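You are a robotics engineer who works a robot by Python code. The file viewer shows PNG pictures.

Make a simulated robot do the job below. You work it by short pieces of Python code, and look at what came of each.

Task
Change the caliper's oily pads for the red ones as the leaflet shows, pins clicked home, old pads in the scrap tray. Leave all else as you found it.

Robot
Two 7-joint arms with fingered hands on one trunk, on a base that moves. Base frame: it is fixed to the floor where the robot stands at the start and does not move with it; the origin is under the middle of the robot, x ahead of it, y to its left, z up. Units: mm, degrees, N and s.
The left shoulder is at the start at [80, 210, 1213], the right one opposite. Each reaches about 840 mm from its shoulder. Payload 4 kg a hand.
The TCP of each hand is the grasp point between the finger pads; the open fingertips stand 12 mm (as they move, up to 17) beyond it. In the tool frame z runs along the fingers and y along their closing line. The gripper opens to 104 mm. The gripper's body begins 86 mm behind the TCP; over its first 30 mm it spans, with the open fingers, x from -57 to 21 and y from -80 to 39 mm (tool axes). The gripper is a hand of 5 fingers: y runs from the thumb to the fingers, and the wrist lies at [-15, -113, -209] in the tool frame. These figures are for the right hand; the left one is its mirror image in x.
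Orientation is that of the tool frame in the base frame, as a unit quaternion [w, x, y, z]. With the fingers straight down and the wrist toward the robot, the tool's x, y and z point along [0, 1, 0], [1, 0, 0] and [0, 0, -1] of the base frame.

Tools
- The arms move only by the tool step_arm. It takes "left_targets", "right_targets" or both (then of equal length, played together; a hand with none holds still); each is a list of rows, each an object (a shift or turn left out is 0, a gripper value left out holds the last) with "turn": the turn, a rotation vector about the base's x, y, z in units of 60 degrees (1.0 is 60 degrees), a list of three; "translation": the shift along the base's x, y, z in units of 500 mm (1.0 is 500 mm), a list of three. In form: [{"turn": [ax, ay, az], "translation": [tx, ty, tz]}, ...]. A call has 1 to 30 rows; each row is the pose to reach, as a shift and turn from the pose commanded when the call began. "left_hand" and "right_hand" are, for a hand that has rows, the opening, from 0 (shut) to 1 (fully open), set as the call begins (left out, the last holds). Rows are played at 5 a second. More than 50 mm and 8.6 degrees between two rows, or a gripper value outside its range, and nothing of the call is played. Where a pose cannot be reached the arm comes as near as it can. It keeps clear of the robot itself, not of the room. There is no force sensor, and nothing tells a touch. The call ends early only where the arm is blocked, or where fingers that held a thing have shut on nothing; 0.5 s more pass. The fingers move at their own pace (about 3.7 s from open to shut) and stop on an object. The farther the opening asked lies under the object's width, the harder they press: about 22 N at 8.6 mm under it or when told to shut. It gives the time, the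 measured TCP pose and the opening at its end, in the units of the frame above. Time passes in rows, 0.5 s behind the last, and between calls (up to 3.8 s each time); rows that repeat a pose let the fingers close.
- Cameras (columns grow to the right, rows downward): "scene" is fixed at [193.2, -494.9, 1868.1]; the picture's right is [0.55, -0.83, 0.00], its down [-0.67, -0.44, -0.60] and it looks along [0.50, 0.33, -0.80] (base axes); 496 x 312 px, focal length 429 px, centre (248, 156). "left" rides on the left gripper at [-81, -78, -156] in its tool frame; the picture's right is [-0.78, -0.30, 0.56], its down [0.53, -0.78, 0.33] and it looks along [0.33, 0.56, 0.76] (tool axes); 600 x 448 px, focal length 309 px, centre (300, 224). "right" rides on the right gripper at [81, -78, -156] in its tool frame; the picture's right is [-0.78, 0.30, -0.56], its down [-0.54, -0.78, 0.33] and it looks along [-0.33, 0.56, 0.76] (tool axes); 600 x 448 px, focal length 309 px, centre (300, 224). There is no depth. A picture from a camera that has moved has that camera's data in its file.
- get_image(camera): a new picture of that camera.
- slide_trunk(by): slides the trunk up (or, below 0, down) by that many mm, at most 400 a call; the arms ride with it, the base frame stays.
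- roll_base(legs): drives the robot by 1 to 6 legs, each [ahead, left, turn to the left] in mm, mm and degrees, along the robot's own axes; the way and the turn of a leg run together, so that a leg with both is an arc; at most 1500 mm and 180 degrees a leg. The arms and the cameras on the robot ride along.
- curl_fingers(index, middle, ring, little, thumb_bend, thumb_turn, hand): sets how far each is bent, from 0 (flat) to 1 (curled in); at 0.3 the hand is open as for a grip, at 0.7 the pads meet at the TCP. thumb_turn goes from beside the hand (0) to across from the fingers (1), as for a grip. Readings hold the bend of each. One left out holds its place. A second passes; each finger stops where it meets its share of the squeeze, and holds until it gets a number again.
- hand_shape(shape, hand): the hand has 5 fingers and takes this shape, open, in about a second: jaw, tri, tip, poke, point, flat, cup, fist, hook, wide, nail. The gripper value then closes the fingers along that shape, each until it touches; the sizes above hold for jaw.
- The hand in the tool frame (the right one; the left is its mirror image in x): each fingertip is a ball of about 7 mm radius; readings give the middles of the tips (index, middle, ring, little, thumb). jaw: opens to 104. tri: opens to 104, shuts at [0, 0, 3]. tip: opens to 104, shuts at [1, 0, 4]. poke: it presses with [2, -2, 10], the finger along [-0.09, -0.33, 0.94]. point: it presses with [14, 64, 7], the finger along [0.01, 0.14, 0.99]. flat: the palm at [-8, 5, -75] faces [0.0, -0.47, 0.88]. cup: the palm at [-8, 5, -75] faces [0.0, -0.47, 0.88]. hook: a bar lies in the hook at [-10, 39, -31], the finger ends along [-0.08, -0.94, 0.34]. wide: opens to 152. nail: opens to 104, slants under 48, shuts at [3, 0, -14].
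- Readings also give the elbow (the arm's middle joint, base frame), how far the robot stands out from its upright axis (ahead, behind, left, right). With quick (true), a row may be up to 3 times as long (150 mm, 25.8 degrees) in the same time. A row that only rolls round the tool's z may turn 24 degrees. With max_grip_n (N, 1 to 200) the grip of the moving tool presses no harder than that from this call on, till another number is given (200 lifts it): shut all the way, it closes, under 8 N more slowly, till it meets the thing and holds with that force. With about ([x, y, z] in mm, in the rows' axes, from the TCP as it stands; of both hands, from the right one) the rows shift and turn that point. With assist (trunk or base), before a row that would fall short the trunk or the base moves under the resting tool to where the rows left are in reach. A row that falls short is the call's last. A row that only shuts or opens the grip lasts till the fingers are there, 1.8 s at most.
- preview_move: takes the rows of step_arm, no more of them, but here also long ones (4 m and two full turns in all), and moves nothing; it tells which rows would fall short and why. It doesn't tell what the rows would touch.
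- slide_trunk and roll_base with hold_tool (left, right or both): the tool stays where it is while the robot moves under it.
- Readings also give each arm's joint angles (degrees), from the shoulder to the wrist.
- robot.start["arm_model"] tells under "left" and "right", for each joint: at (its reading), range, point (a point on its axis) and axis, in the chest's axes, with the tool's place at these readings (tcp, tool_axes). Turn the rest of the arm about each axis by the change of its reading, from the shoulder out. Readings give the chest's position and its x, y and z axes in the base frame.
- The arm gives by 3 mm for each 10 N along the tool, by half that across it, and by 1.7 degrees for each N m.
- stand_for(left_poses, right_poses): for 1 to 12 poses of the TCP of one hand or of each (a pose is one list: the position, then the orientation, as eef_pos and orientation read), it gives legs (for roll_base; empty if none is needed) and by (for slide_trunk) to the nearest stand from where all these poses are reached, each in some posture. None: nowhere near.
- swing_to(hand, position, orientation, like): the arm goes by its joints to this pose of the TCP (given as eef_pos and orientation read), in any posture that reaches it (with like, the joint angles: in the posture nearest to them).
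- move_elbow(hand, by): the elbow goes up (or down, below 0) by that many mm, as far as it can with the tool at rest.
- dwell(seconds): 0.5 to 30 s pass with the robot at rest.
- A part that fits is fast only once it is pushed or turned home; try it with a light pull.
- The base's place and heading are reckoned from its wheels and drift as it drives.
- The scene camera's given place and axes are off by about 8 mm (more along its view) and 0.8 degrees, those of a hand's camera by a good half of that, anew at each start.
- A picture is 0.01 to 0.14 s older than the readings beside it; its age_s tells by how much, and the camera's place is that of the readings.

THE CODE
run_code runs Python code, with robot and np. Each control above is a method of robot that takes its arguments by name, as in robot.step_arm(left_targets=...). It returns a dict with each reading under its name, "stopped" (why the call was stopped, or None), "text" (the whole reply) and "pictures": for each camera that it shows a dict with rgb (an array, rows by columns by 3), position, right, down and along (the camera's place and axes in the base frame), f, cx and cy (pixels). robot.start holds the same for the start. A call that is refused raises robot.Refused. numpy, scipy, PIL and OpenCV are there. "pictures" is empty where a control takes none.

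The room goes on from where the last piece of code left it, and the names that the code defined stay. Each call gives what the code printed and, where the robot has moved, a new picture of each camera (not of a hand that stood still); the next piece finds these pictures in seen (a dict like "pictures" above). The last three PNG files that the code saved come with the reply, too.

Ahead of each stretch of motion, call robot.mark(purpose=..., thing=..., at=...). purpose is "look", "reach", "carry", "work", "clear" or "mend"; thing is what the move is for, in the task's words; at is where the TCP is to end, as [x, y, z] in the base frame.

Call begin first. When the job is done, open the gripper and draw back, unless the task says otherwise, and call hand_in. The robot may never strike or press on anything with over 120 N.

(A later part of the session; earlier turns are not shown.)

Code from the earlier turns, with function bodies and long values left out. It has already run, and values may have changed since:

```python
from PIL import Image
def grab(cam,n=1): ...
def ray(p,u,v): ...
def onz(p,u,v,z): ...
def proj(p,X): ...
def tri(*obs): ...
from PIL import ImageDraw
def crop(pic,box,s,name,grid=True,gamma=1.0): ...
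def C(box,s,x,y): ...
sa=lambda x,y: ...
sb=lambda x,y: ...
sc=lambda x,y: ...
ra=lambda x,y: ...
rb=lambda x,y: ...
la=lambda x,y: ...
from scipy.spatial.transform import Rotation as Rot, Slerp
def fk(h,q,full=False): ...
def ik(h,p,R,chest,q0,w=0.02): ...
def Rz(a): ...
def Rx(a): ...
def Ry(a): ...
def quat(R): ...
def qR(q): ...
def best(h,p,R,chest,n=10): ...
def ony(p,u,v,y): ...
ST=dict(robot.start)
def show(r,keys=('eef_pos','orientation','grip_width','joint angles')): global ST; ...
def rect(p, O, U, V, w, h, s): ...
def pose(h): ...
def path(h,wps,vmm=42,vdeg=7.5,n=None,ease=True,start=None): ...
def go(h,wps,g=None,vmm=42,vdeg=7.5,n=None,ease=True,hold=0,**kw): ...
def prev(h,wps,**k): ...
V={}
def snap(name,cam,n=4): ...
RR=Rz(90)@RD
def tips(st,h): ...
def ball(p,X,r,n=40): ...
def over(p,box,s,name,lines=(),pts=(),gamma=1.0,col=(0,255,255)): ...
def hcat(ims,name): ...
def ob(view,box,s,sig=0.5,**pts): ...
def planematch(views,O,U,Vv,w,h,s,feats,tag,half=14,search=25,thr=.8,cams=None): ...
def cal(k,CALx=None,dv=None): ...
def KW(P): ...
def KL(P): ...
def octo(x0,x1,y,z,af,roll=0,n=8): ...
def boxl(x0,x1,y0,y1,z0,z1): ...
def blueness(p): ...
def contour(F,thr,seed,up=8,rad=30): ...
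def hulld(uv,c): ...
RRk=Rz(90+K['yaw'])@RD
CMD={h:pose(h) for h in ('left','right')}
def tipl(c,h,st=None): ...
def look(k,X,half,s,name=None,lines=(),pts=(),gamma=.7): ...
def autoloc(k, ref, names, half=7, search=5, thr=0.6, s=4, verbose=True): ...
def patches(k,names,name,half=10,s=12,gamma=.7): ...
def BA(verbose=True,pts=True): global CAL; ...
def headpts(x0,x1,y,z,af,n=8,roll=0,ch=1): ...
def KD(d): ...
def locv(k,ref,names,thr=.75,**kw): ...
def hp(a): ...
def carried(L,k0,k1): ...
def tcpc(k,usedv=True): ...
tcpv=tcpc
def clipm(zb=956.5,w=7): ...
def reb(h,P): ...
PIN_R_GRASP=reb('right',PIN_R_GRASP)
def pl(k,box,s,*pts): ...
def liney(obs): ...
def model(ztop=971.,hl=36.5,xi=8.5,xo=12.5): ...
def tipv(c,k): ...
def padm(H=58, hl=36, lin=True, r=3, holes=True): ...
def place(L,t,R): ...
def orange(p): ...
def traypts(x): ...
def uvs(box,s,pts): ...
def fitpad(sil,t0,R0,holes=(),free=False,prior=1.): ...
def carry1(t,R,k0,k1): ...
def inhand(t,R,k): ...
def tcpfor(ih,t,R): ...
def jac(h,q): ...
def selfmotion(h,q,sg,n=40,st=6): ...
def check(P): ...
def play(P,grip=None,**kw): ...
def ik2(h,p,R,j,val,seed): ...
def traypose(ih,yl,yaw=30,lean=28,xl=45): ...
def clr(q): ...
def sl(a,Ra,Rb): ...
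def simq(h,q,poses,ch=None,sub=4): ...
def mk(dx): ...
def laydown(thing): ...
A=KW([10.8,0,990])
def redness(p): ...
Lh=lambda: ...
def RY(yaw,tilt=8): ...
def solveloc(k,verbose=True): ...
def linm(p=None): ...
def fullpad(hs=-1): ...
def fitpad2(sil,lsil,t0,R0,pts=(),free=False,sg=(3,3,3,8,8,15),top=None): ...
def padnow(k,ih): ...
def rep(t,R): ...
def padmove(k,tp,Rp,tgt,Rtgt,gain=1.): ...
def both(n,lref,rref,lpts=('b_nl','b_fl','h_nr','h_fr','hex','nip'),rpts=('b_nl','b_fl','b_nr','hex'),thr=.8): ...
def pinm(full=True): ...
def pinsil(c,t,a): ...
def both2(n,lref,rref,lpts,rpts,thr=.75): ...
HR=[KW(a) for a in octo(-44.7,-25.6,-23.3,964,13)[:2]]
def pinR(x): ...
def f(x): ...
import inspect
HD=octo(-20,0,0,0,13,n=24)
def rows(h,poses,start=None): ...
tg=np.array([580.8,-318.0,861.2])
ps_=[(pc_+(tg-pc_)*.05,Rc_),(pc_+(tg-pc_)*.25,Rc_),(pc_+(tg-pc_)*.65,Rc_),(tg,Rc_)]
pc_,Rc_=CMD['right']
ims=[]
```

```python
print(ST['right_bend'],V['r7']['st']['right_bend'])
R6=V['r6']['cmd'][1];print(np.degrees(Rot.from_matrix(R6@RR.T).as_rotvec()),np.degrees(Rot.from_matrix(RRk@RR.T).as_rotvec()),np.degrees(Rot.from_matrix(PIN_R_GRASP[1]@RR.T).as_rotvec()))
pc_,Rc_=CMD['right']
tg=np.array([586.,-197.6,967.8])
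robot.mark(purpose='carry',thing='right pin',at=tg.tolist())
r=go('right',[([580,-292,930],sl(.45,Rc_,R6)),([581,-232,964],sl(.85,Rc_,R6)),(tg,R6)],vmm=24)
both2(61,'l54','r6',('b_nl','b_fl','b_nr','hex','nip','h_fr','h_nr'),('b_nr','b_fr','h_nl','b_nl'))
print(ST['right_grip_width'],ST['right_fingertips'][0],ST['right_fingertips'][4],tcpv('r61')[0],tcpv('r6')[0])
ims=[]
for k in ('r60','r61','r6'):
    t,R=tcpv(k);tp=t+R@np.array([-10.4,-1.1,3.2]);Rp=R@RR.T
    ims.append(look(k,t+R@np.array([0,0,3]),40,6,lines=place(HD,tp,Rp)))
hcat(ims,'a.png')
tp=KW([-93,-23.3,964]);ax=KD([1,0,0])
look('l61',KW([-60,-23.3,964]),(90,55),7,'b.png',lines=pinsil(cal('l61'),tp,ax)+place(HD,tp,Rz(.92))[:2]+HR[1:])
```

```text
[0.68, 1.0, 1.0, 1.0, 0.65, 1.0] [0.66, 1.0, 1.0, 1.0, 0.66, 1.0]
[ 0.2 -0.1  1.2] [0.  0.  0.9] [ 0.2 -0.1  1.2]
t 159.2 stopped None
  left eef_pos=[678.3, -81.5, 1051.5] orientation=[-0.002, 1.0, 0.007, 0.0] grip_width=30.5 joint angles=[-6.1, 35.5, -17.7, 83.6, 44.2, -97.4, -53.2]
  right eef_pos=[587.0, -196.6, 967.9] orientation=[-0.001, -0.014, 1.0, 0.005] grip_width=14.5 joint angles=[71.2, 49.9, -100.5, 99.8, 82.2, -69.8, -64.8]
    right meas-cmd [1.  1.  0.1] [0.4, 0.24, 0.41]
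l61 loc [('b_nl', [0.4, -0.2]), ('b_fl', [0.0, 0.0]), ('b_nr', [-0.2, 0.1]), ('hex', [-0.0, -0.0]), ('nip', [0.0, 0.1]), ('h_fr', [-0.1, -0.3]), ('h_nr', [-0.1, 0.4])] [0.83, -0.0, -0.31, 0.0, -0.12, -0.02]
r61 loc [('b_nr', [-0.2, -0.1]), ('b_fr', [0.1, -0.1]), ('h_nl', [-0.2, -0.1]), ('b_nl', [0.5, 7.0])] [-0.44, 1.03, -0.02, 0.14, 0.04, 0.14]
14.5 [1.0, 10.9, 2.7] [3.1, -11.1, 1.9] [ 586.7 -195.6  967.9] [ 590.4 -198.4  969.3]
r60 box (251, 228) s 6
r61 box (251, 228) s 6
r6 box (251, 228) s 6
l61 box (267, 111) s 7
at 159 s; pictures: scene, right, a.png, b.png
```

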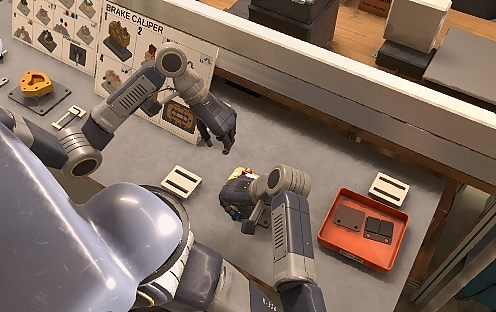

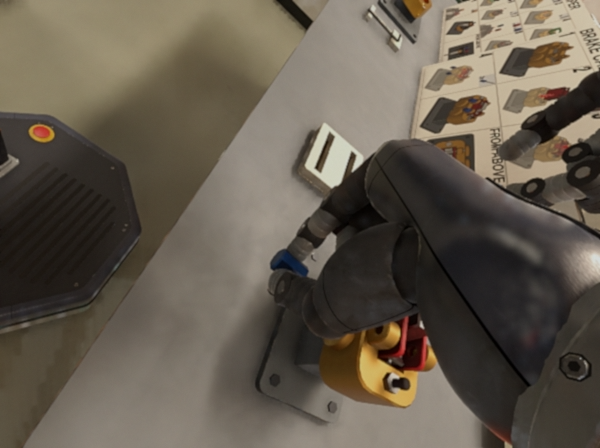

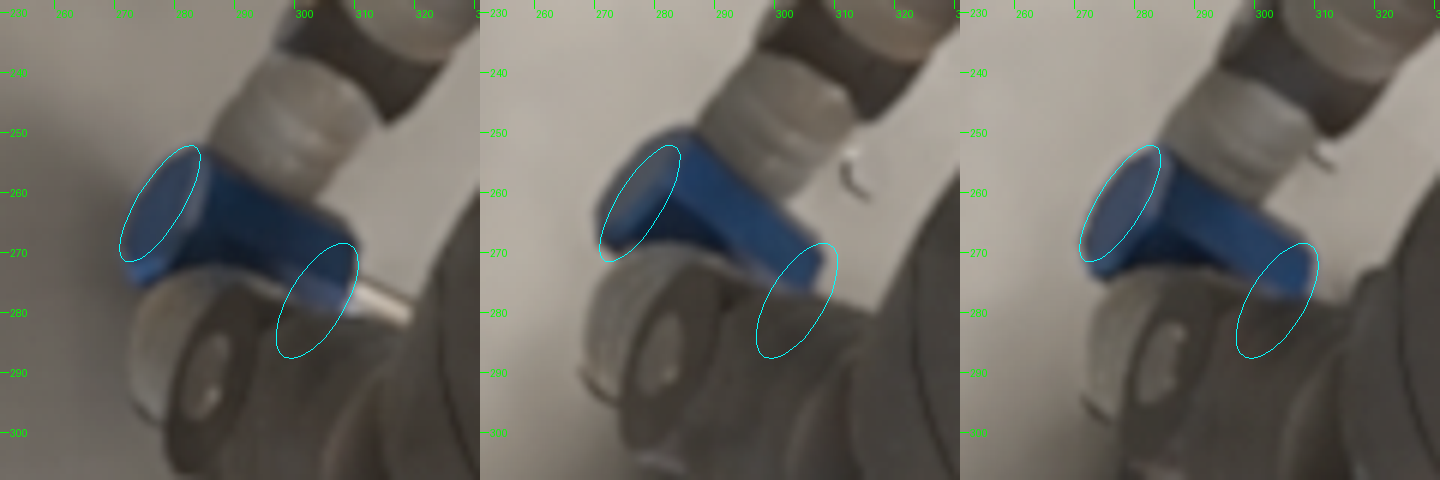

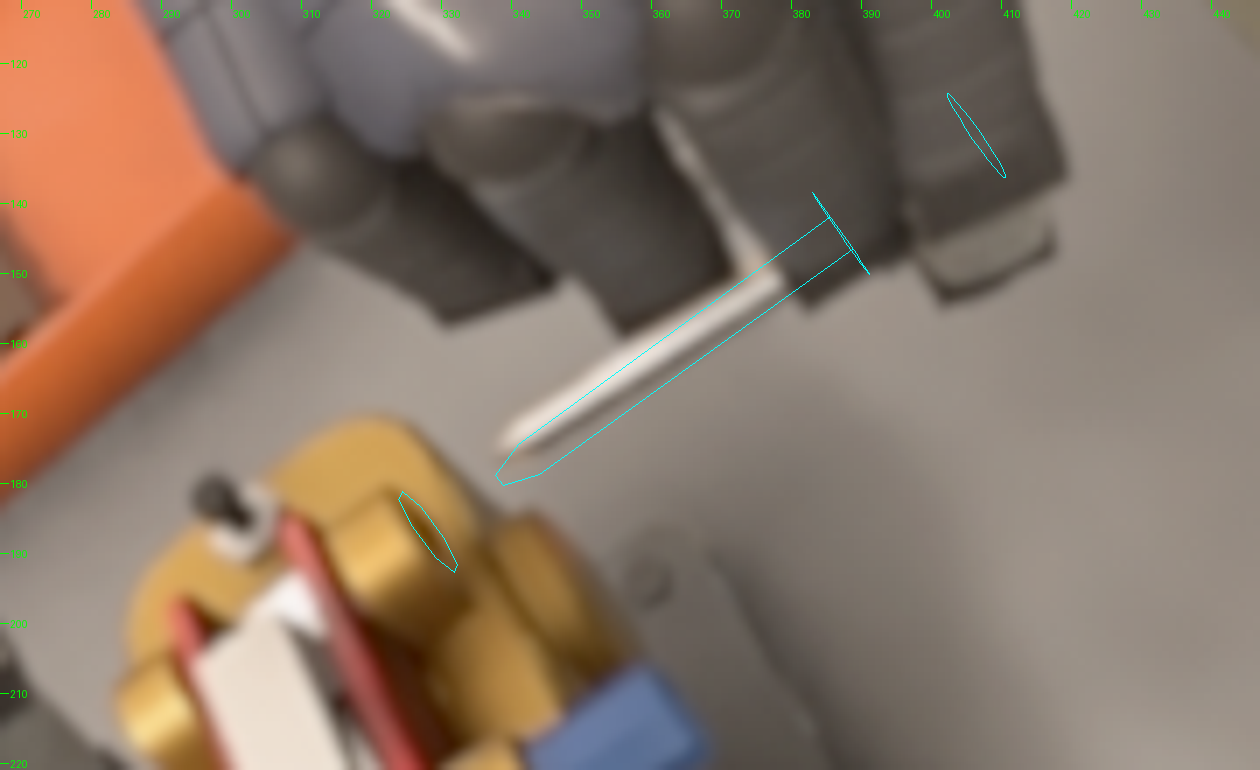

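```python
snap('r62','right',16);snap('l62','left',16);snap('s62','scene',8)
autoloc('l62','l54',('b_nl','b_fl','b_nr','hex','nip','h_fr','h_nr'),thr=.75,verbose=False);solveloc('l62')
autoloc('r62','r6',('b_nr','b_fr','h_nl','hex','nip','h_nr','h_fl'),thr=.75,verbose=True);solveloc('r62')
print(tcpv('r62')[0],cal('l62')['position'],cal('r62')['position'])
t,R=tcpv('r62')
look('r62',t+R@np.array([0,0,3]),(40,30),14,'a.png',gamma=.55)
ims=[]
for k in ('r58','r55','r3'):
    t,R=tcpv(k);ims.append(look(k,t+R@np.array([0,0,3]),(30,26),9,gamma=.5))
hcat(ims,'b.png')
crop(V['s62'],(200,150,300,240),9,'c.png')
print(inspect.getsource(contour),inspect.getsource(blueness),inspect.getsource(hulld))
```

```text
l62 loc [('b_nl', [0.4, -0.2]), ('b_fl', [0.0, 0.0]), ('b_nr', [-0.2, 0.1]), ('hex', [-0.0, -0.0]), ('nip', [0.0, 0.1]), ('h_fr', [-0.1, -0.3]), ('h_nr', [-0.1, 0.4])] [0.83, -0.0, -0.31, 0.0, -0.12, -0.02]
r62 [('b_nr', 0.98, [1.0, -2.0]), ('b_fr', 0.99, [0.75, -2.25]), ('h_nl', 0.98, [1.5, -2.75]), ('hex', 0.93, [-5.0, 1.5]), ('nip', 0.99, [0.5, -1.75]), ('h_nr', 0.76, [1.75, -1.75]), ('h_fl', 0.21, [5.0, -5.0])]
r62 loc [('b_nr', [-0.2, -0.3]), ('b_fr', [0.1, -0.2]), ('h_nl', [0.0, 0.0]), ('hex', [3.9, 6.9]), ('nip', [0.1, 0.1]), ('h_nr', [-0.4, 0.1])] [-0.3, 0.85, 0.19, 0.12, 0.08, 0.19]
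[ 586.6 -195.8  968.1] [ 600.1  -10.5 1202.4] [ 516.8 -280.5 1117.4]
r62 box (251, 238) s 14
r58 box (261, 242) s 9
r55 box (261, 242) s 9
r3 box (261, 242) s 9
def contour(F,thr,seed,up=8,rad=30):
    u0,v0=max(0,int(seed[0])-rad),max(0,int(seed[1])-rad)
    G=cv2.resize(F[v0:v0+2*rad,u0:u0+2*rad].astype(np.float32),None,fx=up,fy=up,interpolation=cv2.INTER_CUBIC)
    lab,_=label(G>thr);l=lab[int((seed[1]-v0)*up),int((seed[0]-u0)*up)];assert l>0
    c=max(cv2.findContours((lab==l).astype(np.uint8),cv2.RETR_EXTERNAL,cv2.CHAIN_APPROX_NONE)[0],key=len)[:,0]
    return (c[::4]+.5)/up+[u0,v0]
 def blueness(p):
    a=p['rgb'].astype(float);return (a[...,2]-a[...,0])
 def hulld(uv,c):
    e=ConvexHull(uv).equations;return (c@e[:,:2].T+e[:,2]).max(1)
at 159 s; pictures: a.png, b.png, c.png
```

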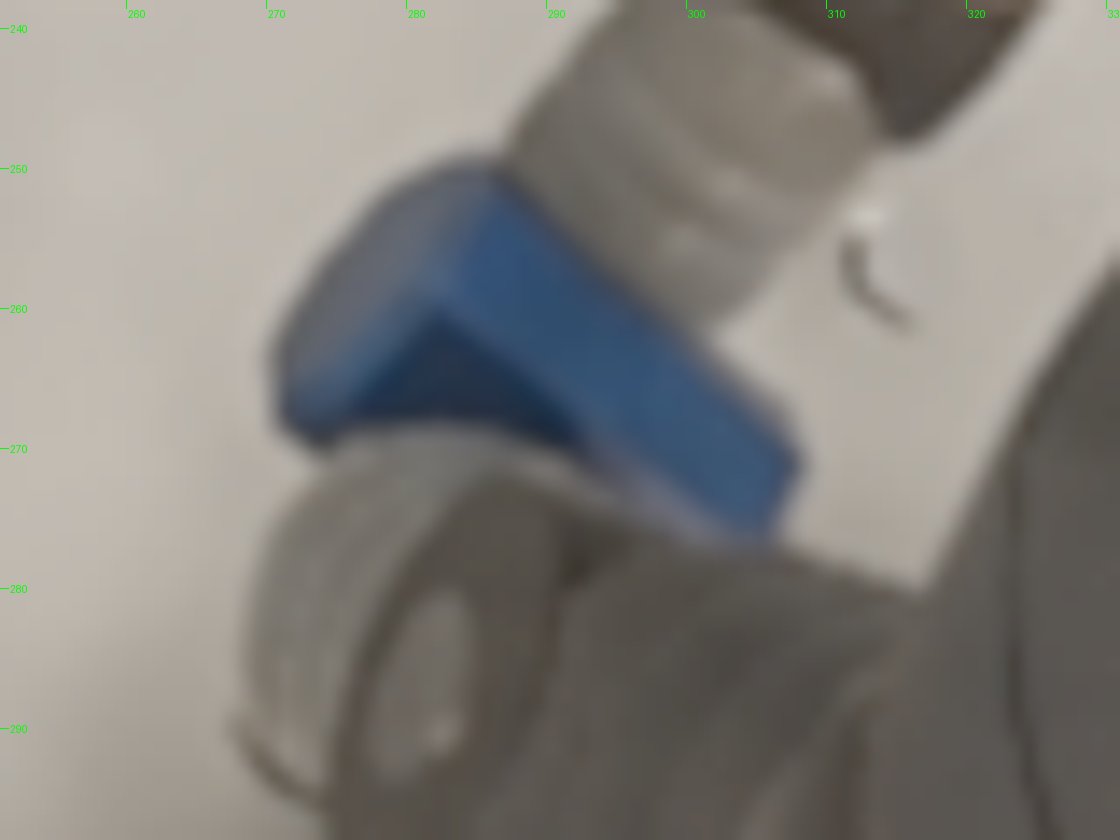

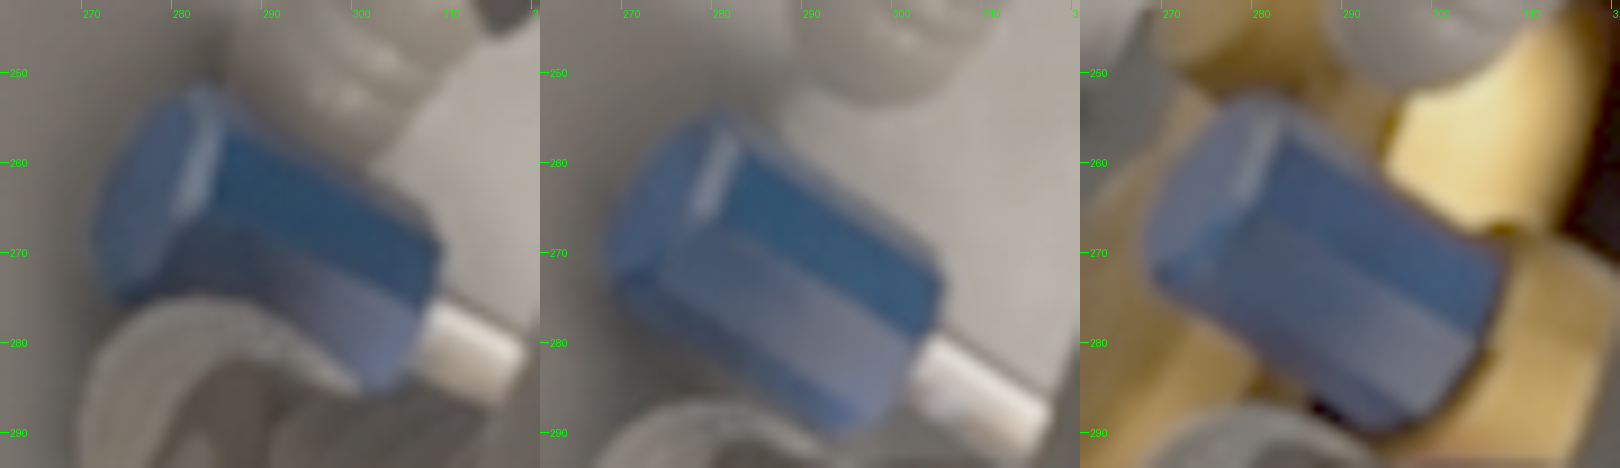

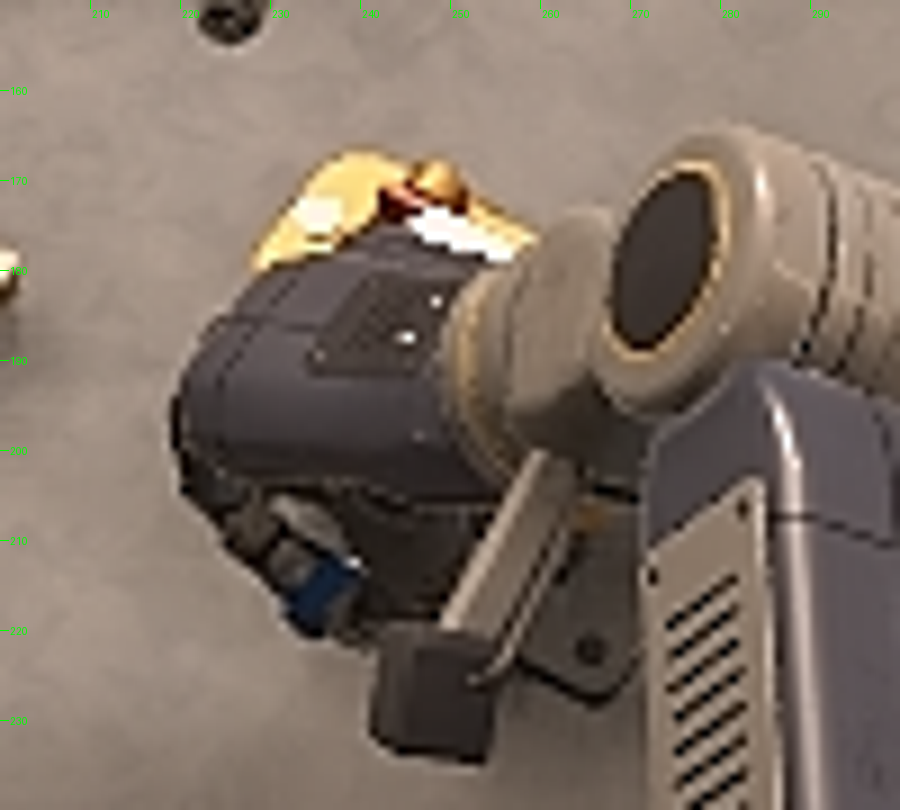

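```python
from scipy.ndimage import map_coordinates as mc_
from scipy.optimize import least_squares as lsq_
def edgefit(F,a,b,w=2.0,sign=1,n=25,ridge=False):
    a=np.array(a,float);b=np.array(b,float);d=(b-a)/np.linalg.norm(b-a);nn=np.array([-d[1],d[0]])
    ss=np.arange(-w,w+.01,.05);P=[]
    for f in np.linspace(0,1,n):
        q=a+(b-a)*f+ss[:,None]*nn
        v=mc_(F,[q[:,1]-.5,q[:,0]-.5],order=3)
        g=v-v.min() if ridge else np.gradient(v)*sign
        g=np.clip(g-.6*g.max(),0,None);P.append(a+(b-a)*f+nn*(g@ss)/g.sum())
    P=np.array(P);m=P.mean(0);u,s,vt=np.linalg.svd(P-m);dd=vt[0]*np.sign(vt[0]@d)
    print('  ang %.1f rms %.2f'%(np.degrees(np.arctan2(dd[1],dd[0])),s[1]/np.sqrt(n)),np.round(m,2).tolist())
    return P
def rayd(c,uv):
    d=np.array(c['along'])+np.array(c['right'])*(uv[0]-c['cx'])/c['f']+np.array(c['down'])*(uv[1]-c['cy'])/c['f'];return d/np.linalg.norm(d)
def planen(c,P):
    m=P.mean(0);dd=np.linalg.svd(P-m)[2][0];n=np.cross(rayd(c,m-dd*10),rayd(c,m+dd*10));n/=np.linalg.norm(n);return n*np.sign(n[2])
B=blueness(V['r62']);Bl=V['r62']['rgb'][...,2].astype(float)
e1=edgefit(B,(288.5,252.5),(305.5,268),sign=1)
e2=edgefit(Bl,(283.5,261.2),(291.5,267.8),sign=-1)
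for e in (e1,e2):print(np.round(planen(cal('r62'),e),3).tolist())
for k,a,b in (('r3',(286,256),(303,267)),('r55',(283,258),(302,270)),('r6',(287,255),(305,267)),('r5',(287,255),(305,267)),('r60',(287,256),(307,266))):
    e=edgefit(blueness(V[k]),a,b,sign=1,w=2.5);n=planen(cal(k),e);print(k,np.round(n,3).tolist(),np.degrees(n@KD([1,0,0])))
G=V['l62']['rgb'].astype(float).mean(2)
e3=edgefit(G,(343,171.3),(375,152.3),ridge=True,w=2.5);n3=planen(cal('l62'),e3);print(np.round(n3,3).tolist())
e4=edgefit(-G,(345,173.8),(375,156),ridge=True,w=1.5);n4=planen(cal('l62'),e4);print(np.round(n4,3).tolist())
for e in (e1,e2):
  for nl in (n3,n4):
    a=np.cross(planen(cal('r62'),e),nl);a/=np.linalg.norm(a);a*=np.sign(a[0]);print('yaw',np.degrees(np.arctan2(a[1],a[0])),'pitch up',np.degrees(np.arcsin(a[2])))
look('l62',KW([-60,-23.3,964]),(45,30),14,'a.png',gamma=1)
```

```text
ang 40.8 rms 0.10 [296.96, 260.29]
  ang 38.6 rms 0.06 [287.75, 264.2]
[0.108, 0.829, 0.549]
[0.082, 0.853, 0.516]
  ang 36.4 rms 0.11 [294.69, 261.2]
r3 [0.044, 0.856, 0.515] 3.3316443858118623
  ang 33.7 rms 0.30 [293.0, 263.2]
r55 [0.056, 0.87, 0.489] 4.034937583342088
  ang 32.7 rms 0.22 [295.95, 261.07]
r6 [-0.017, 0.867, 0.498] -0.15147979973156894
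  ang 34.5 rms 0.23 [295.91, 261.13]
r5 [0.013, 0.861, 0.508] 1.5116873726360407
  ang 26.9 rms 0.14 [297.17, 260.67]
r60 [-0.055, 0.882, 0.468] -2.341701500311437
  ang -31.1 rms 0.12 [359.06, 161.9]
[-0.076, -0.784, 0.616]
  ang -31.6 rms 0.05 [360.19, 165.23]
[-0.063, -0.791, 0.609]
yaw -6.55472570457761 pitch up -1.345808926214873
yaw -6.0988936455743605 pitch up -2.0390369799585906
yaw -5.504148666511566 pitch up -0.003018160618644352
yaw -5.077970184443877 pitch up -0.7106929728024707
l62 box (312, 136) s 14
at 159 s; pictures: a.png
```

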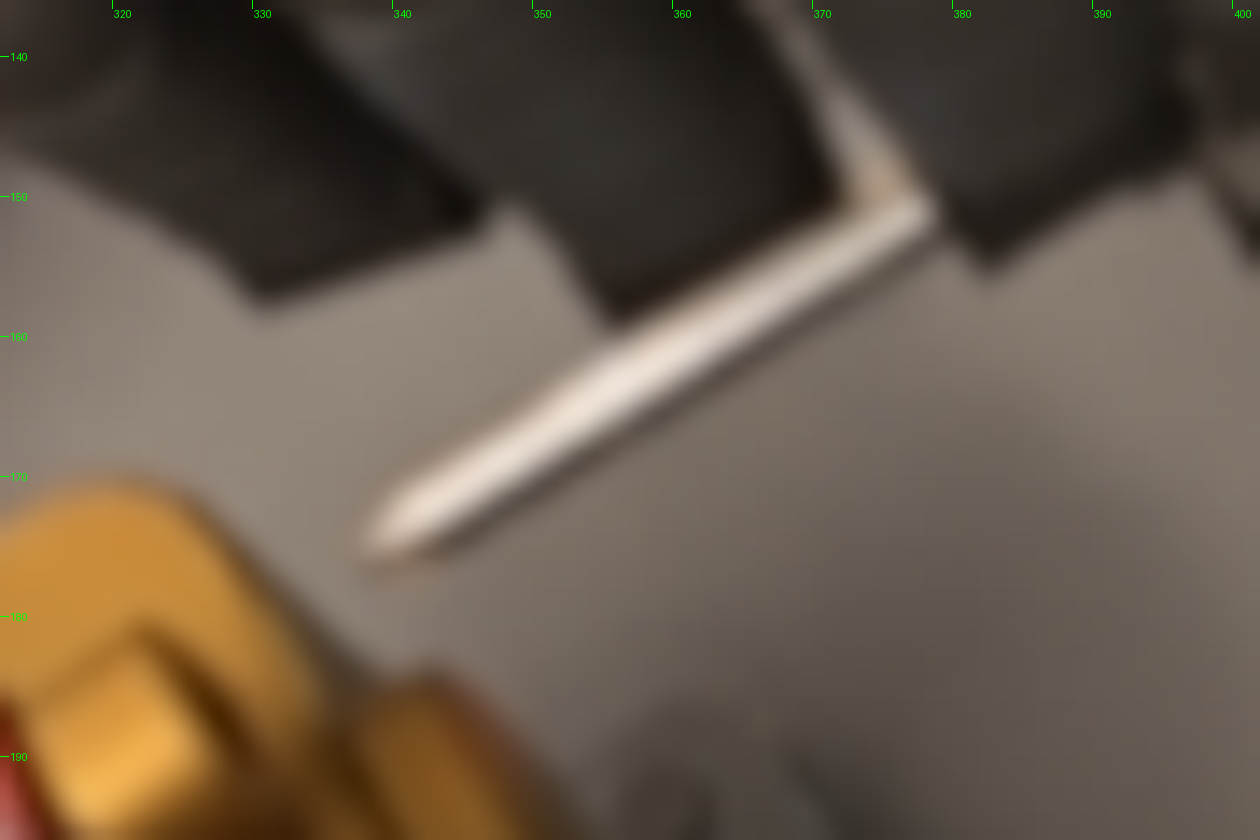

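```python
def ch(k,w):return V[k]['rgb'].astype(float)@np.array(w,float)
for nm,w in (('R',(-1,0,0)),('B-R',(-1,0,1)),('B-G',(0,-1,1)),('G-R',(-1,1,0))):
    print(nm)
    for k,a,b in (('r62',(289,253),(298,261)),('r62',(289,253),(305,267.5)),('r5',(287,255),(298,262.5)),('r6',(287,255),(298,262.5)),('r4',(287,255),(298,262.5))):
        e=edgefit(ch(k,w),a,b,sign=1,w=2.2);n=planen(cal(k),e);print('     ',k,round(np.degrees(n@KD([1,0,0])),1))
print('e2')
for k,a,b in (('r62',(283.5,261.2),(291.5,267.8)),('r5',(283,265.5),(291,271)),('r6',(283,265.5),(291,271)),('r4',(283,265.5),(291,271))):
    e=edgefit(ch(k,(0,1,1)),a,b,sign=-1,w=2.2);n=planen(cal(k),e);print('     ',k,round(np.degrees(n@KD([1,0,0])),1))
for k,a,b in (('r3',(283,268.5),(302,279.5)),):
    e=edgefit(ch(k,(1,0,0)),a,b,sign=1,w=2.2);n=planen(cal(k),e);print('     ',k,round(np.degrees(n@KD([1,0,0])),1))
ims=[]
for k in ('r4','r5','r6'):
    t,R=tcpv(k);ims.append(look(k,t+R@np.array([0,0,3]),(30,26),9,gamma=.5))
hcat(ims,'b.png')
```

```text
R
  ang 41.3 rms 0.11 [293.99, 256.45]
      r62 7.4
  ang 39.7 rms 0.16 [297.69, 259.49]
      r62 5.9
  ang 36.0 rms 0.11 [292.92, 258.14]
      r5 2.9
  ang 33.0 rms 0.19 [293.03, 257.97]
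      r6 0.1
  ang 35.9 rms 0.14 [292.87, 258.21]
      r4 2.7
B-R
  ang 41.3 rms 0.09 [293.33, 257.2]
      r62 7.4
  ang 40.7 rms 0.10 [296.96, 260.29]
      r62 6.9
  ang 33.7 rms 0.24 [292.48, 258.79]
      r5 0.7
  ang 33.9 rms 0.23 [292.42, 258.86]
      r6 1.0
  ang 38.5 rms 0.15 [292.36, 258.96]
      r4 5.2
B-G
  ang 42.2 rms 0.11 [293.4, 257.11]
      r62 8.3
  ang 40.4 rms 0.16 [297.06, 260.18]
      r62 6.6
  ang 33.3 rms 0.24 [292.56, 258.66]
      r5 0.4
  ang 34.6 rms 0.24 [292.53, 258.71]
      r6 1.6
  ang 38.5 rms 0.12 [292.51, 258.73]
      r4 5.1
G-R
  ang 39.3 rms 0.22 [293.19, 257.35]
      r62 5.6
  ang 40.6 rms 0.20 [296.81, 260.46]
      r62 6.8
  ang 33.9 rms 0.31 [292.33, 259.0]
      r5 1.0
  ang 33.9 rms 0.22 [292.23, 259.15]
      r6 1.0
  ang 38.9 rms 0.29 [292.09, 259.36]
      r4 5.6
e2
  ang 38.4 rms 0.08 [287.75, 264.19]
      r62 5.3
  ang 17.7 rms 0.76 [287.62, 267.34]
      r5 -13.2
  ang 20.9 rms 0.70 [287.71, 267.22]
      r6 -10.3
  ang 20.5 rms 0.60 [287.38, 267.69]
      r4 -10.7
  ang 31.5 rms 0.17 [293.22, 272.76]
      r3 -0.5
r4 box (261, 242) s 9
r5 box (261, 242) s 9
r6 box (261, 242) s 9
at 159 s; pictures: b.png
```

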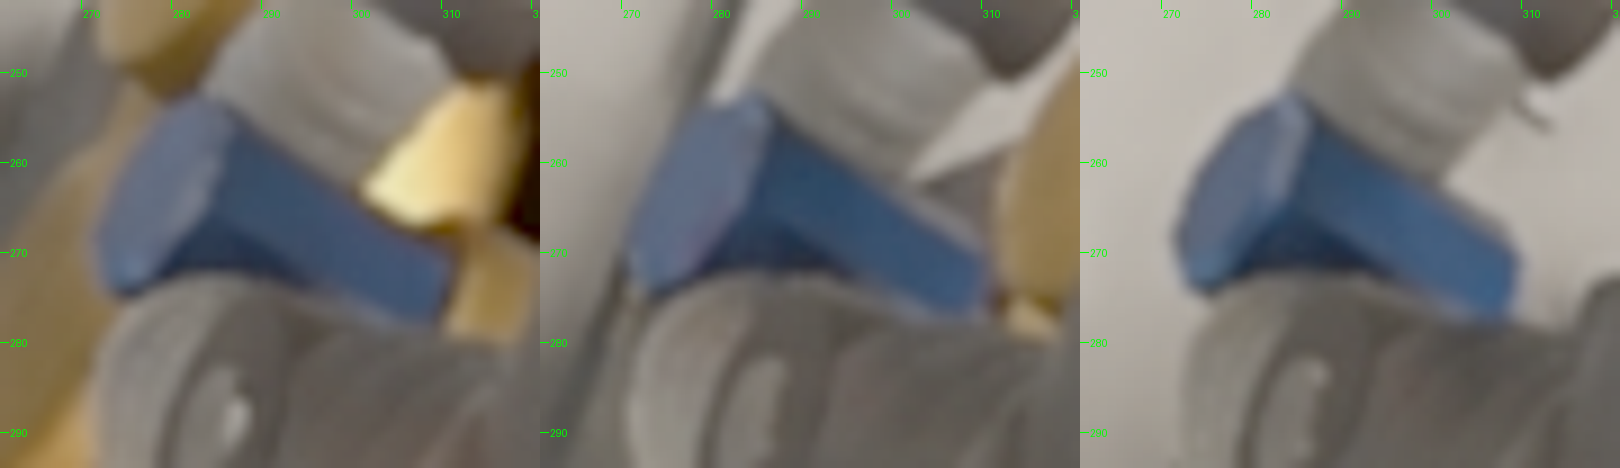

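```python
import matplotlib
matplotlib.use('Agg')
import matplotlib.pyplot as plt
def prof(k,t,a,s0,s1):
    c=cal(k);d=t-c['position'];n=np.cross(a,d);n/=np.linalg.norm(n);n*=np.sign(n[2])
    G=V[k]['rgb'].astype(float).mean(2);o=np.arange(-7,7.01,.1);out=[]
    for s in np.linspace(s0,s1,12):
        uv=proj(c,t+a*s+o[:,None]*n);out.append(mc_(G,[uv[:,1]-.5,uv[:,0]-.5],order=3))
    return o,np.mean(out,0)
print(cal('l5')['position'],cal('l6')['position'],V['r5']['cmd'][0],tcpv('r5')[0],tcpv('r4')[0])
ax=KD([1,0,0])
ap=Rz(.92-6.36)@Ry(.5)@np.array([1.,0,0])
# line from both planes
t62,R62=tcpv('r62')
hc=t62+R62@np.array([-.2,-.4,3.0])
tp=hc+ap*10
fig,A=plt.subplots(1,3,figsize=(15,5))
for s0,s1 in ((12,18),(20,26),(28,34)):A[0].plot(*prof('l5',KW([-65.4,-23.3,964]),ax,s0,s1))
for s0,s1 in ((15,25),(28,36),(40,48)):A[1].plot(*prof('l6',KW([-89.4,-23.3,964]),ax,s0,s1))
for s0,s1 in ((15,25),(28,36),(40,48)):A[2].plot(*prof('l62',tp,ap,s0,s1))
for a in A:a.grid()
plt.savefig('a.png');plt.close()
print(KL(hc),KL(tp+ap*55))
hcat([look('l5',KW([-45,-23.3,964]),(40,30),9,lines=pinsil(cal('l5'),KW([-65.4,-23.3,964]),ax),gamma=1),look('l62',KW([-55,-23.3,964]),(40,30),9,lines=pinsil(cal('l62'),tp,ap),gamma=1)],'b.png')
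Rp=Rz(.92-6.36)@Ry(.5)
hcat([look('r5',KW([-75.4,-23.3,964]),(30,26),11,lines=place(HD,KW([-65.4,-23.3,964]),Rz(.92)),gamma=.5),look('r62',hc,(30,26),11,lines=place(HD,tp,Rp),gamma=.5)],'c.png')
```

```text
Traceback (most recent call last):
  File "code104", line 1, in <module>
    import matplotlib
ModuleNotFoundError: No module named 'matplotlib'
at 159 s; pictures: none, as the robot has not moved
```

```python
def prof(k,t,a,s0,s1):
    c=cal(k);d=t-c['position'];n=np.cross(a,d);n/=np.linalg.norm(n);n*=np.sign(n[2])
    G=V[k]['rgb'].astype(float).mean(2);o=np.arange(-7,7.01,.1);out=[]
    for s in np.linspace(s0,s1,12):
        uv=proj(c,t+a*s+o[:,None]*n);out.append(mc_(G,[uv[:,1]-.5,uv[:,0]-.5],order=3))
    return o,np.mean(out,0)
def plot_(L):
    im=Image.new('RGB',(450,300),'white');d=ImageDraw.Draw(im)
    for x in range(-7,8):d.line([(225+30*x,0),(225+30*x,300)],fill=(0,0,0) if x==0 else (210,210,210));d.text((227+30*x,288),str(x),fill=0)
    for (o,v),c in zip(L,('red','green','blue')):d.line(list(zip(225+30*o,290-v*1.1)),fill=c)
    return im
print(cal('l5')['position'],cal('l6')['position'],V['r5']['cmd'][0],tcpv('r5')[0],tcpv('r4')[0])
ax=KD([1,0,0])
ap=Rz(.92-6.36)@Ry(.5)@np.array([1.,0,0])
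t62,R62=tcpv('r62')
hc=t62+R62@np.array([-.2,-.4,3.0])
tp=hc+ap*10
hcat([plot_([prof('l5',KW([-65.4,-23.3,964]),ax,*s) for s in ((12,18),(20,26),(28,34))]),plot_([prof('l6',KW([-89.4,-23.3,964]),ax,*s) for s in ((15,25),(28,36),(40,48))]),plot_([prof('l62',tp,ap,*s) for s in ((15,25),(28,36),(40,48))])],'a.png')
print(KL(hc),KL(tp+ap*55))
hcat([look('l5',KW([-45,-23.3,964]),(40,30),9,lines=pinsil(cal('l5'),KW([-65.4,-23.3,964]),ax),gamma=1),look('l62',KW([-55,-23.3,964]),(40,30),9,lines=pinsil(cal('l62'),tp,ap),gamma=1)],'b.png')
Rp=Rz(.92-6.36)@Ry(.5)
hcat([look('r5',KW([-75.4,-23.3,964]),(30,26),11,lines=place(HD,KW([-65.4,-23.3,964]),Rz(.92)),gamma=.5),look('r62',hc,(30,26),11,lines=place(HD,tp,Rp),gamma=.5)],'c.png')
```

```text
[ 598.2   -5.5 1202.2] [ 598.6   -5.4 1202. ] [ 614.1 -197.1  968.3] [ 612.6 -198.1  968.5] [ 654.2 -196.2  967.2]
[-103.2  -21.2  965.1] [-38.6 -28.4 964.5]
l5 box (298, 147) s 9
l62 box (312, 139) s 9
r5 box (262, 244) s 11
r62 box (261, 242) s 11
at 159 s; pictures: a.png, b.png, c.png
```

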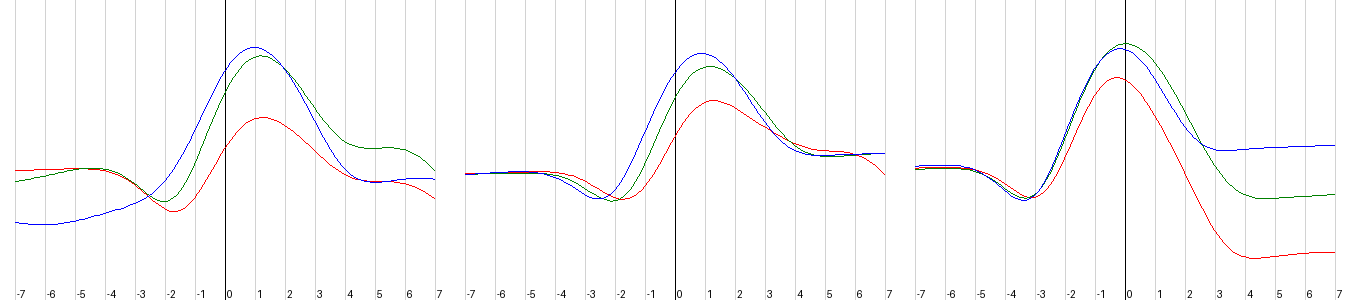

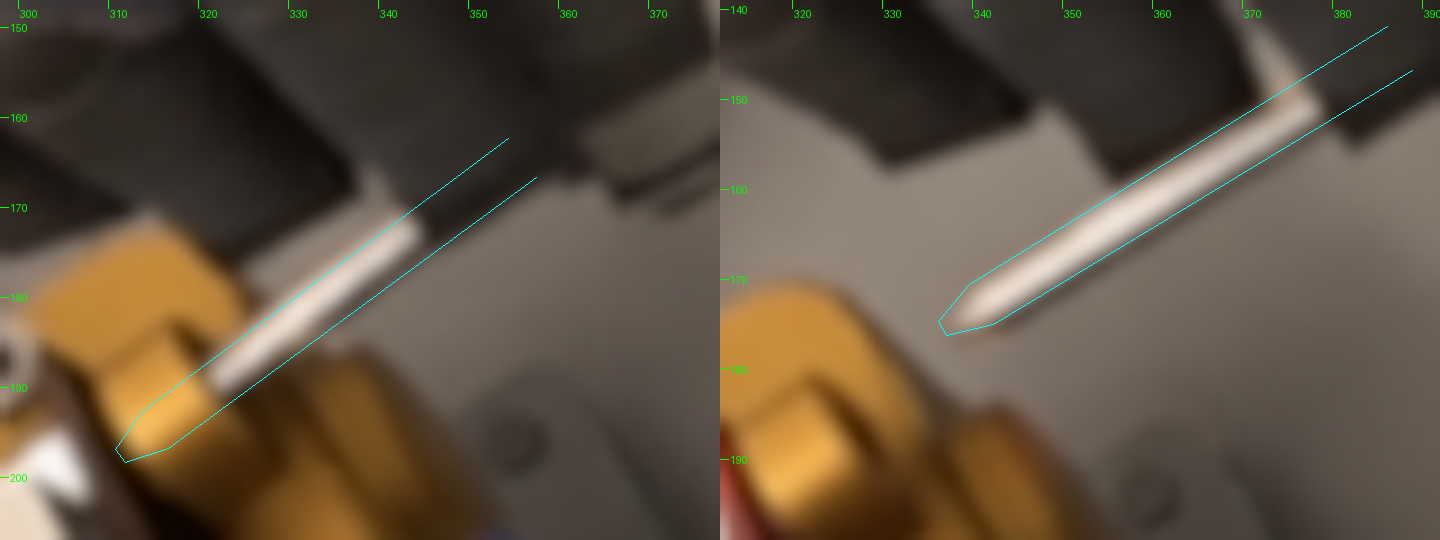

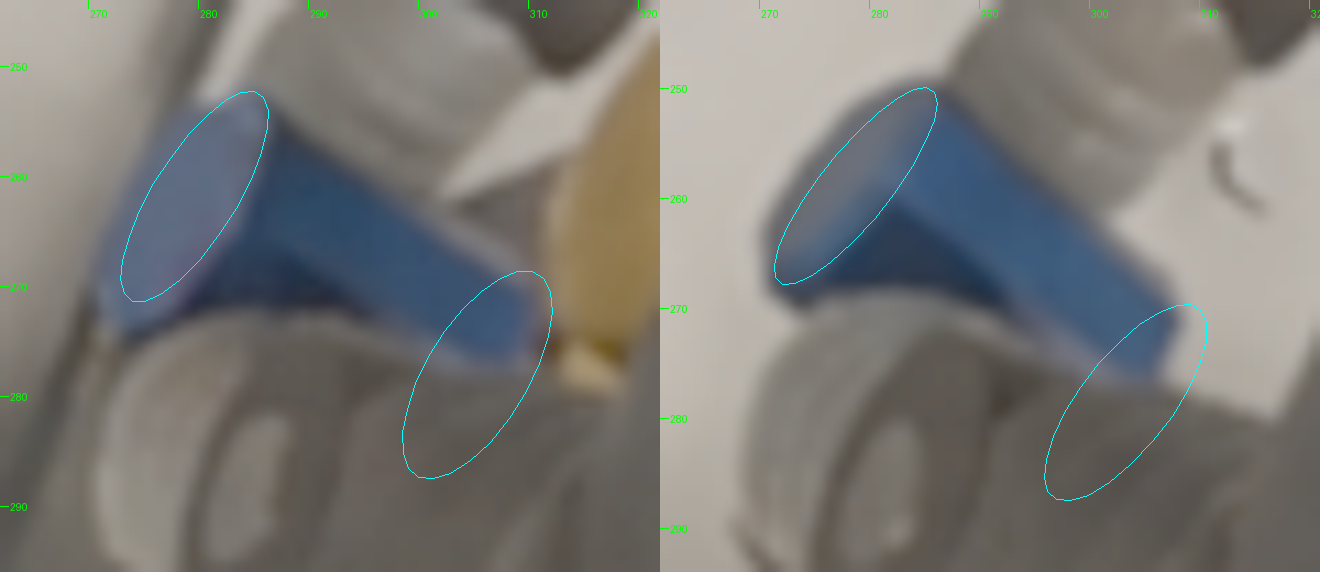

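```python
hc2=hc+np.array([-.8,.7,-1.1])
pn,Rn=padmove('r62',hc2,Rp,KW([-95,-23.3,964]),Rz(.92))
print(pn,np.degrees(Rot.from_matrix(Rn@RR.T).as_rotvec()))
robot.mark(purpose='carry',thing='right pin',at=pn.tolist())
r=go('right',[(pn,Rn)],n=3)
def both3(n,rref,rpts=('b_nr','b_fr','h_nl','nip')):
    l,r_='l%d'%n,'r%d'%n;snap(l,'left',12);snap(r_,'right',12)
    autoloc(l,'l54',('b_nl','b_fl','b_nr','hex','nip','h_fr','h_nr'),thr=.85,verbose=False);solveloc(l)
    autoloc(r_,rref,rpts,thr=.85,verbose=True);solveloc(r_)
    print(ST['right_grip_width'],ST['right_fingertips'][0],ST['right_fingertips'][4],tcpv(r_)[0])
both3(63,'r62')
IHp=inhand(hc2,Rp,'r62')
def pinview(n):
    l,r_='l%d'%n,'r%d'%n
    h_,R_=padnow(r_,IHp);a_=R_[:,0];t_=h_+a_*10
    print('head',KL(h_),'tip',KL(t_+55*a_))
    hcat([look(l,KW([-42,-23.3,964]),(45,32),9,lines=pinsil(cal(l),t_,a_)+HR[1:],gamma=.9),look(r_,h_,(30,26),11,lines=place(HD,t_,R_),gamma=.5)],'b.png')
    t0=KW([KL(t_)[0],-23.3,964])
    hcat([plot_([prof(l,t_,a_,*s) for s in ((15,25),(28,36),(40,48))]),plot_([prof(l,t0,ax,*s) for s in ((15,25),(28,36),(40,48))])],'a.png')
pinview(63)
```

```text
[ 595.  -200.2  967.8] [ 0.2 -0.6  7.6]
t 160.2 stopped None
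  left eef_pos=[678.4, -81.5, 1051.5] orientation=[-0.002, 1.0, 0.007, 0.0] grip_width=30.5 joint angles=[-6.1, 35.5, -17.7, 83.7, 44.2, -97.4, -53.2]
  right eef_pos=[595.3, -201.2, 967.3] orientation=[0.005, -0.068, 0.998, 0.005] grip_width=13.5 joint angles=[67.0, 51.4, -97.8, 96.0, 85.6, -72.7, -71.4]
    right meas-cmd [ 0.3 -1.  -0.5] [0.42, 0.07, 0.25]
l63 loc [('b_nl', [0.4, -0.3]), ('b_fl', [0.0, -0.0]), ('b_nr', [-0.2, 0.1]), ('hex', [0.0, -0.0]), ('nip', [-0.0, 0.0]), ('h_fr', [-0.0, -0.1]), ('h_nr', [-0.2, 0.3])] [0.72, 0.06, -0.12, 0.0, -0.13, -0.02]
r63 [('b_nr', 0.98, [0.0, -2.25]), ('b_fr', 0.99, [-0.75, -2.5]), ('h_nl', 1.0, [1.0, -4.0]), ('nip', 0.94, [-1.0, -2.75])]
r63 loc [('b_nr', [-0.2, -0.1]), ('b_fr', [0.1, 0.1]), ('h_nl', [-0.1, -0.0]), ('nip', [0.2, -0.1])] [-0.37, 1.38, 1.11, 0.06, -0.03, 0.17]
13.5 [0.3, 11.9, 3.4] [0.0, -10.6, 0.8] [ 595.4 -199.2  968.2]
head [-95.3 -24.1 964.1] tip [-30.3 -24.2 964.3]
l63 box (296, 145) s 9
r63 box (259, 241) s 11
at 160 s; pictures: scene, right, b.png, a.png
```

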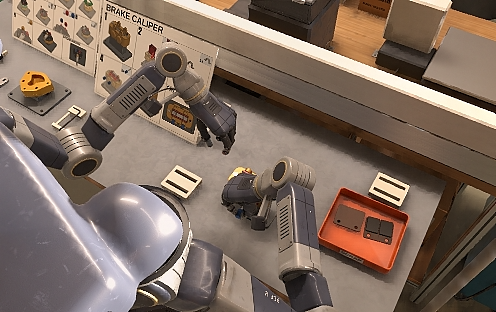

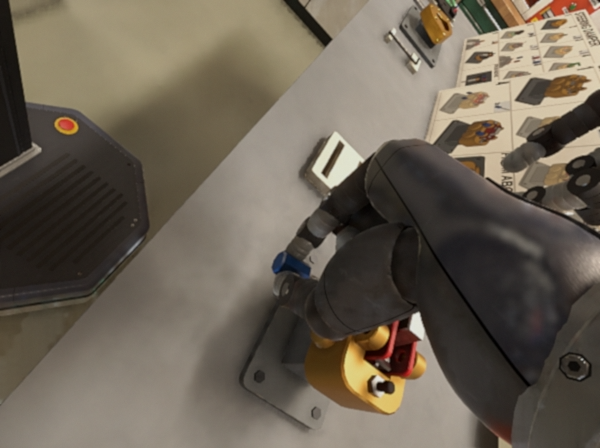

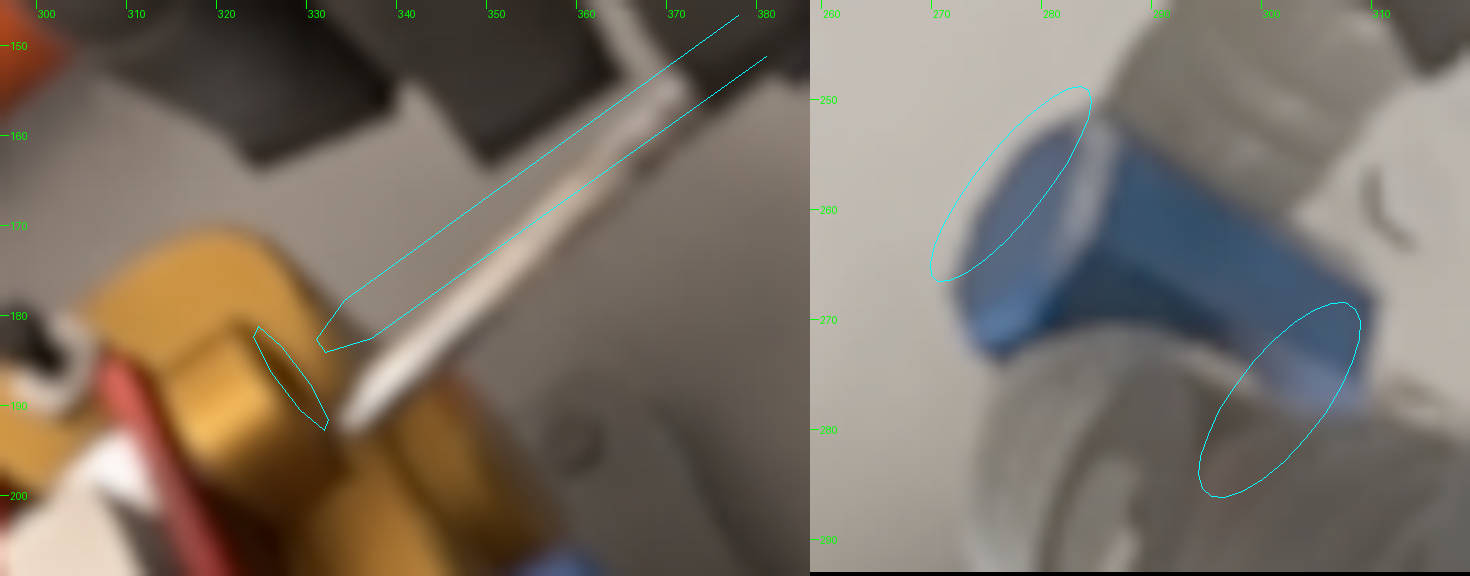

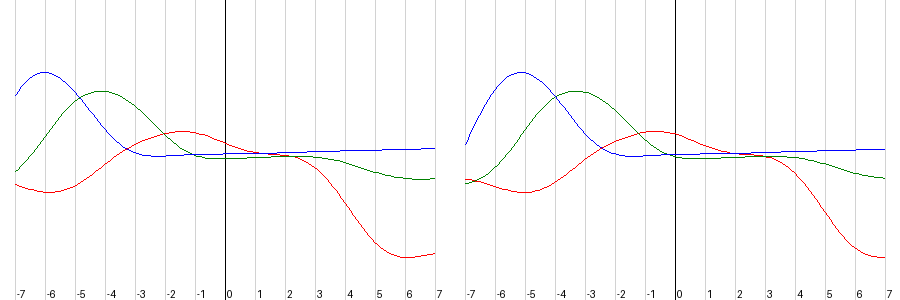

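```python
for i in range(3):
    r=robot.dwell(seconds=.5)
    print(r['clock'],r['right_grip_width'],r['right_fingertips'][0],r['right_fingertips'][4],r['right_bend'])
show(r)
print(r['text'])
both3(64,'r63');pinview(64)
```

```text
160.7 13.0 [0.3, 11.9, 3.4] [-0.7, -10.5, 0.6] [0.67, 1.0, 1.0, 1.0, 0.65, 1.0]
161.2 12.7 [1.2, 11.3, 2.5] [-1.1, -11.0, 2.2] [0.67, 1.0, 1.0, 1.0, 0.65, 1.0]
161.7 12.8 [1.2, 11.3, 2.5] [-1.1, -11.0, 2.2] [0.67, 1.0, 1.0, 1.0, 0.65, 1.0]
t 161.7 stopped None
  left eef_pos=[678.3, -81.5, 1051.5] orientation=[-0.002, 1.0, 0.007, 0.0] grip_width=30.5 joint angles=[-6.1, 35.5, -17.7, 83.6, 44.2, -97.4, -53.2]
  right eef_pos=[595.1, -201.3, 967.2] orientation=[0.005, -0.067, 0.998, 0.005] grip_width=12.8 joint angles=[67.0, 51.3, -97.9, 96.0, 85.5, -72.6, -71.3]
clock: 161.7
left_eef_pos: [678.3, -81.5, 1051.5]
left_orientation: [-0.002, 1.0, 0.007, 0.0]
left_grip_width: 30.5
left_shape: tip
left_bend: [0.58, 0.93, 0.95, 0.96, 0.59, 1.0]
left_fingertips: [[0.6, 22.8, 3.7], [8.5, -3.2, -47.1], [25.1, -6.7, -55.3], [35.7, -7.6, -61.7], [-0.3, -21.8, 2.5]]
left_joint angles: [-6.1, 35.5, -17.7, 83.6, 44.2, -97.4, -53.2]
left_elbow: [458.3, 147.1, 1108.3]
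right_eef_pos: [595.1, -201.3, 967.2]
right_orientation: [0.005, -0.067, 0.998, 0.005]
right_grip_width: 12.8
right_shape: tip
right_bend: [0.67, 1.0, 1.0, 1.0, 0.65, 1.0]
right_fingertips: [[1.2, 11.3, 2.5], [-9.2, -2.1, -59.0], [-24.9, -4.5, -64.8], [-37.6, -6.0, -70.1], [-1.1, -11.0, 2.2]]
right_joint angles: [67.0, 51.3, -97.9, 96.0, 85.5, -72.6, -71.3]
right_elbow: [378.6, -485.0, 1179.6]
trunk travel left (down, up): [-738.0, 102.0]
robot x, y, heading: [221.1, -54.1, 0.1]
stands out: [521.0, 270.0, 280.0, 513.0]
chest position: [225.0, -53.7, 1362.6]
chest axes: [[1.0, 0.0039, -0.0024], [-0.0039, 1.0, 0.0009], [0.0024, -0.0008, 1.0]]
l64 loc [('b_nl', [0.4, -0.2]), ('b_fl', [0.0, 0.0]), ('b_nr', [-0.2, 0.1]), ('hex', [0.0, 0.0]), ('nip', [-0.0, 0.0]), ('h_fr', [-0.1, -0.3]), ('h_nr', [-0.1, 0.4])] [0.78, 0.02, -0.22, -0.0, -0.13, -0.02]
r64 [('b_nr', 1.0, [0.0, -2.25]), ('b_fr', 0.99, [-0.75, -2.5]), ('h_nl', 1.0, [1.0, -3.75]), ('nip', 1.0, [-1.0, -2.75])]
r64 loc [('b_nr', [-0.2, -0.1]), ('b_fr', [0.1, 0.1]), ('h_nl', [-0.1, 0.0]), ('nip', [0.2, -0.1])] [-0.33, 1.44, 1.06, 0.05, -0.04, 0.17]
12.8 [1.2, 11.3, 2.5] [-1.1, -11.0, 2.2] [ 595.3 -199.2  968.1]
head [-95.4 -24.1 964. ] tip [-30.4 -24.3 964.3]
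l64 box (296, 145) s 9
r64 box (259, 241) s 11
at 162 s; pictures: scene, b.png, a.png
```

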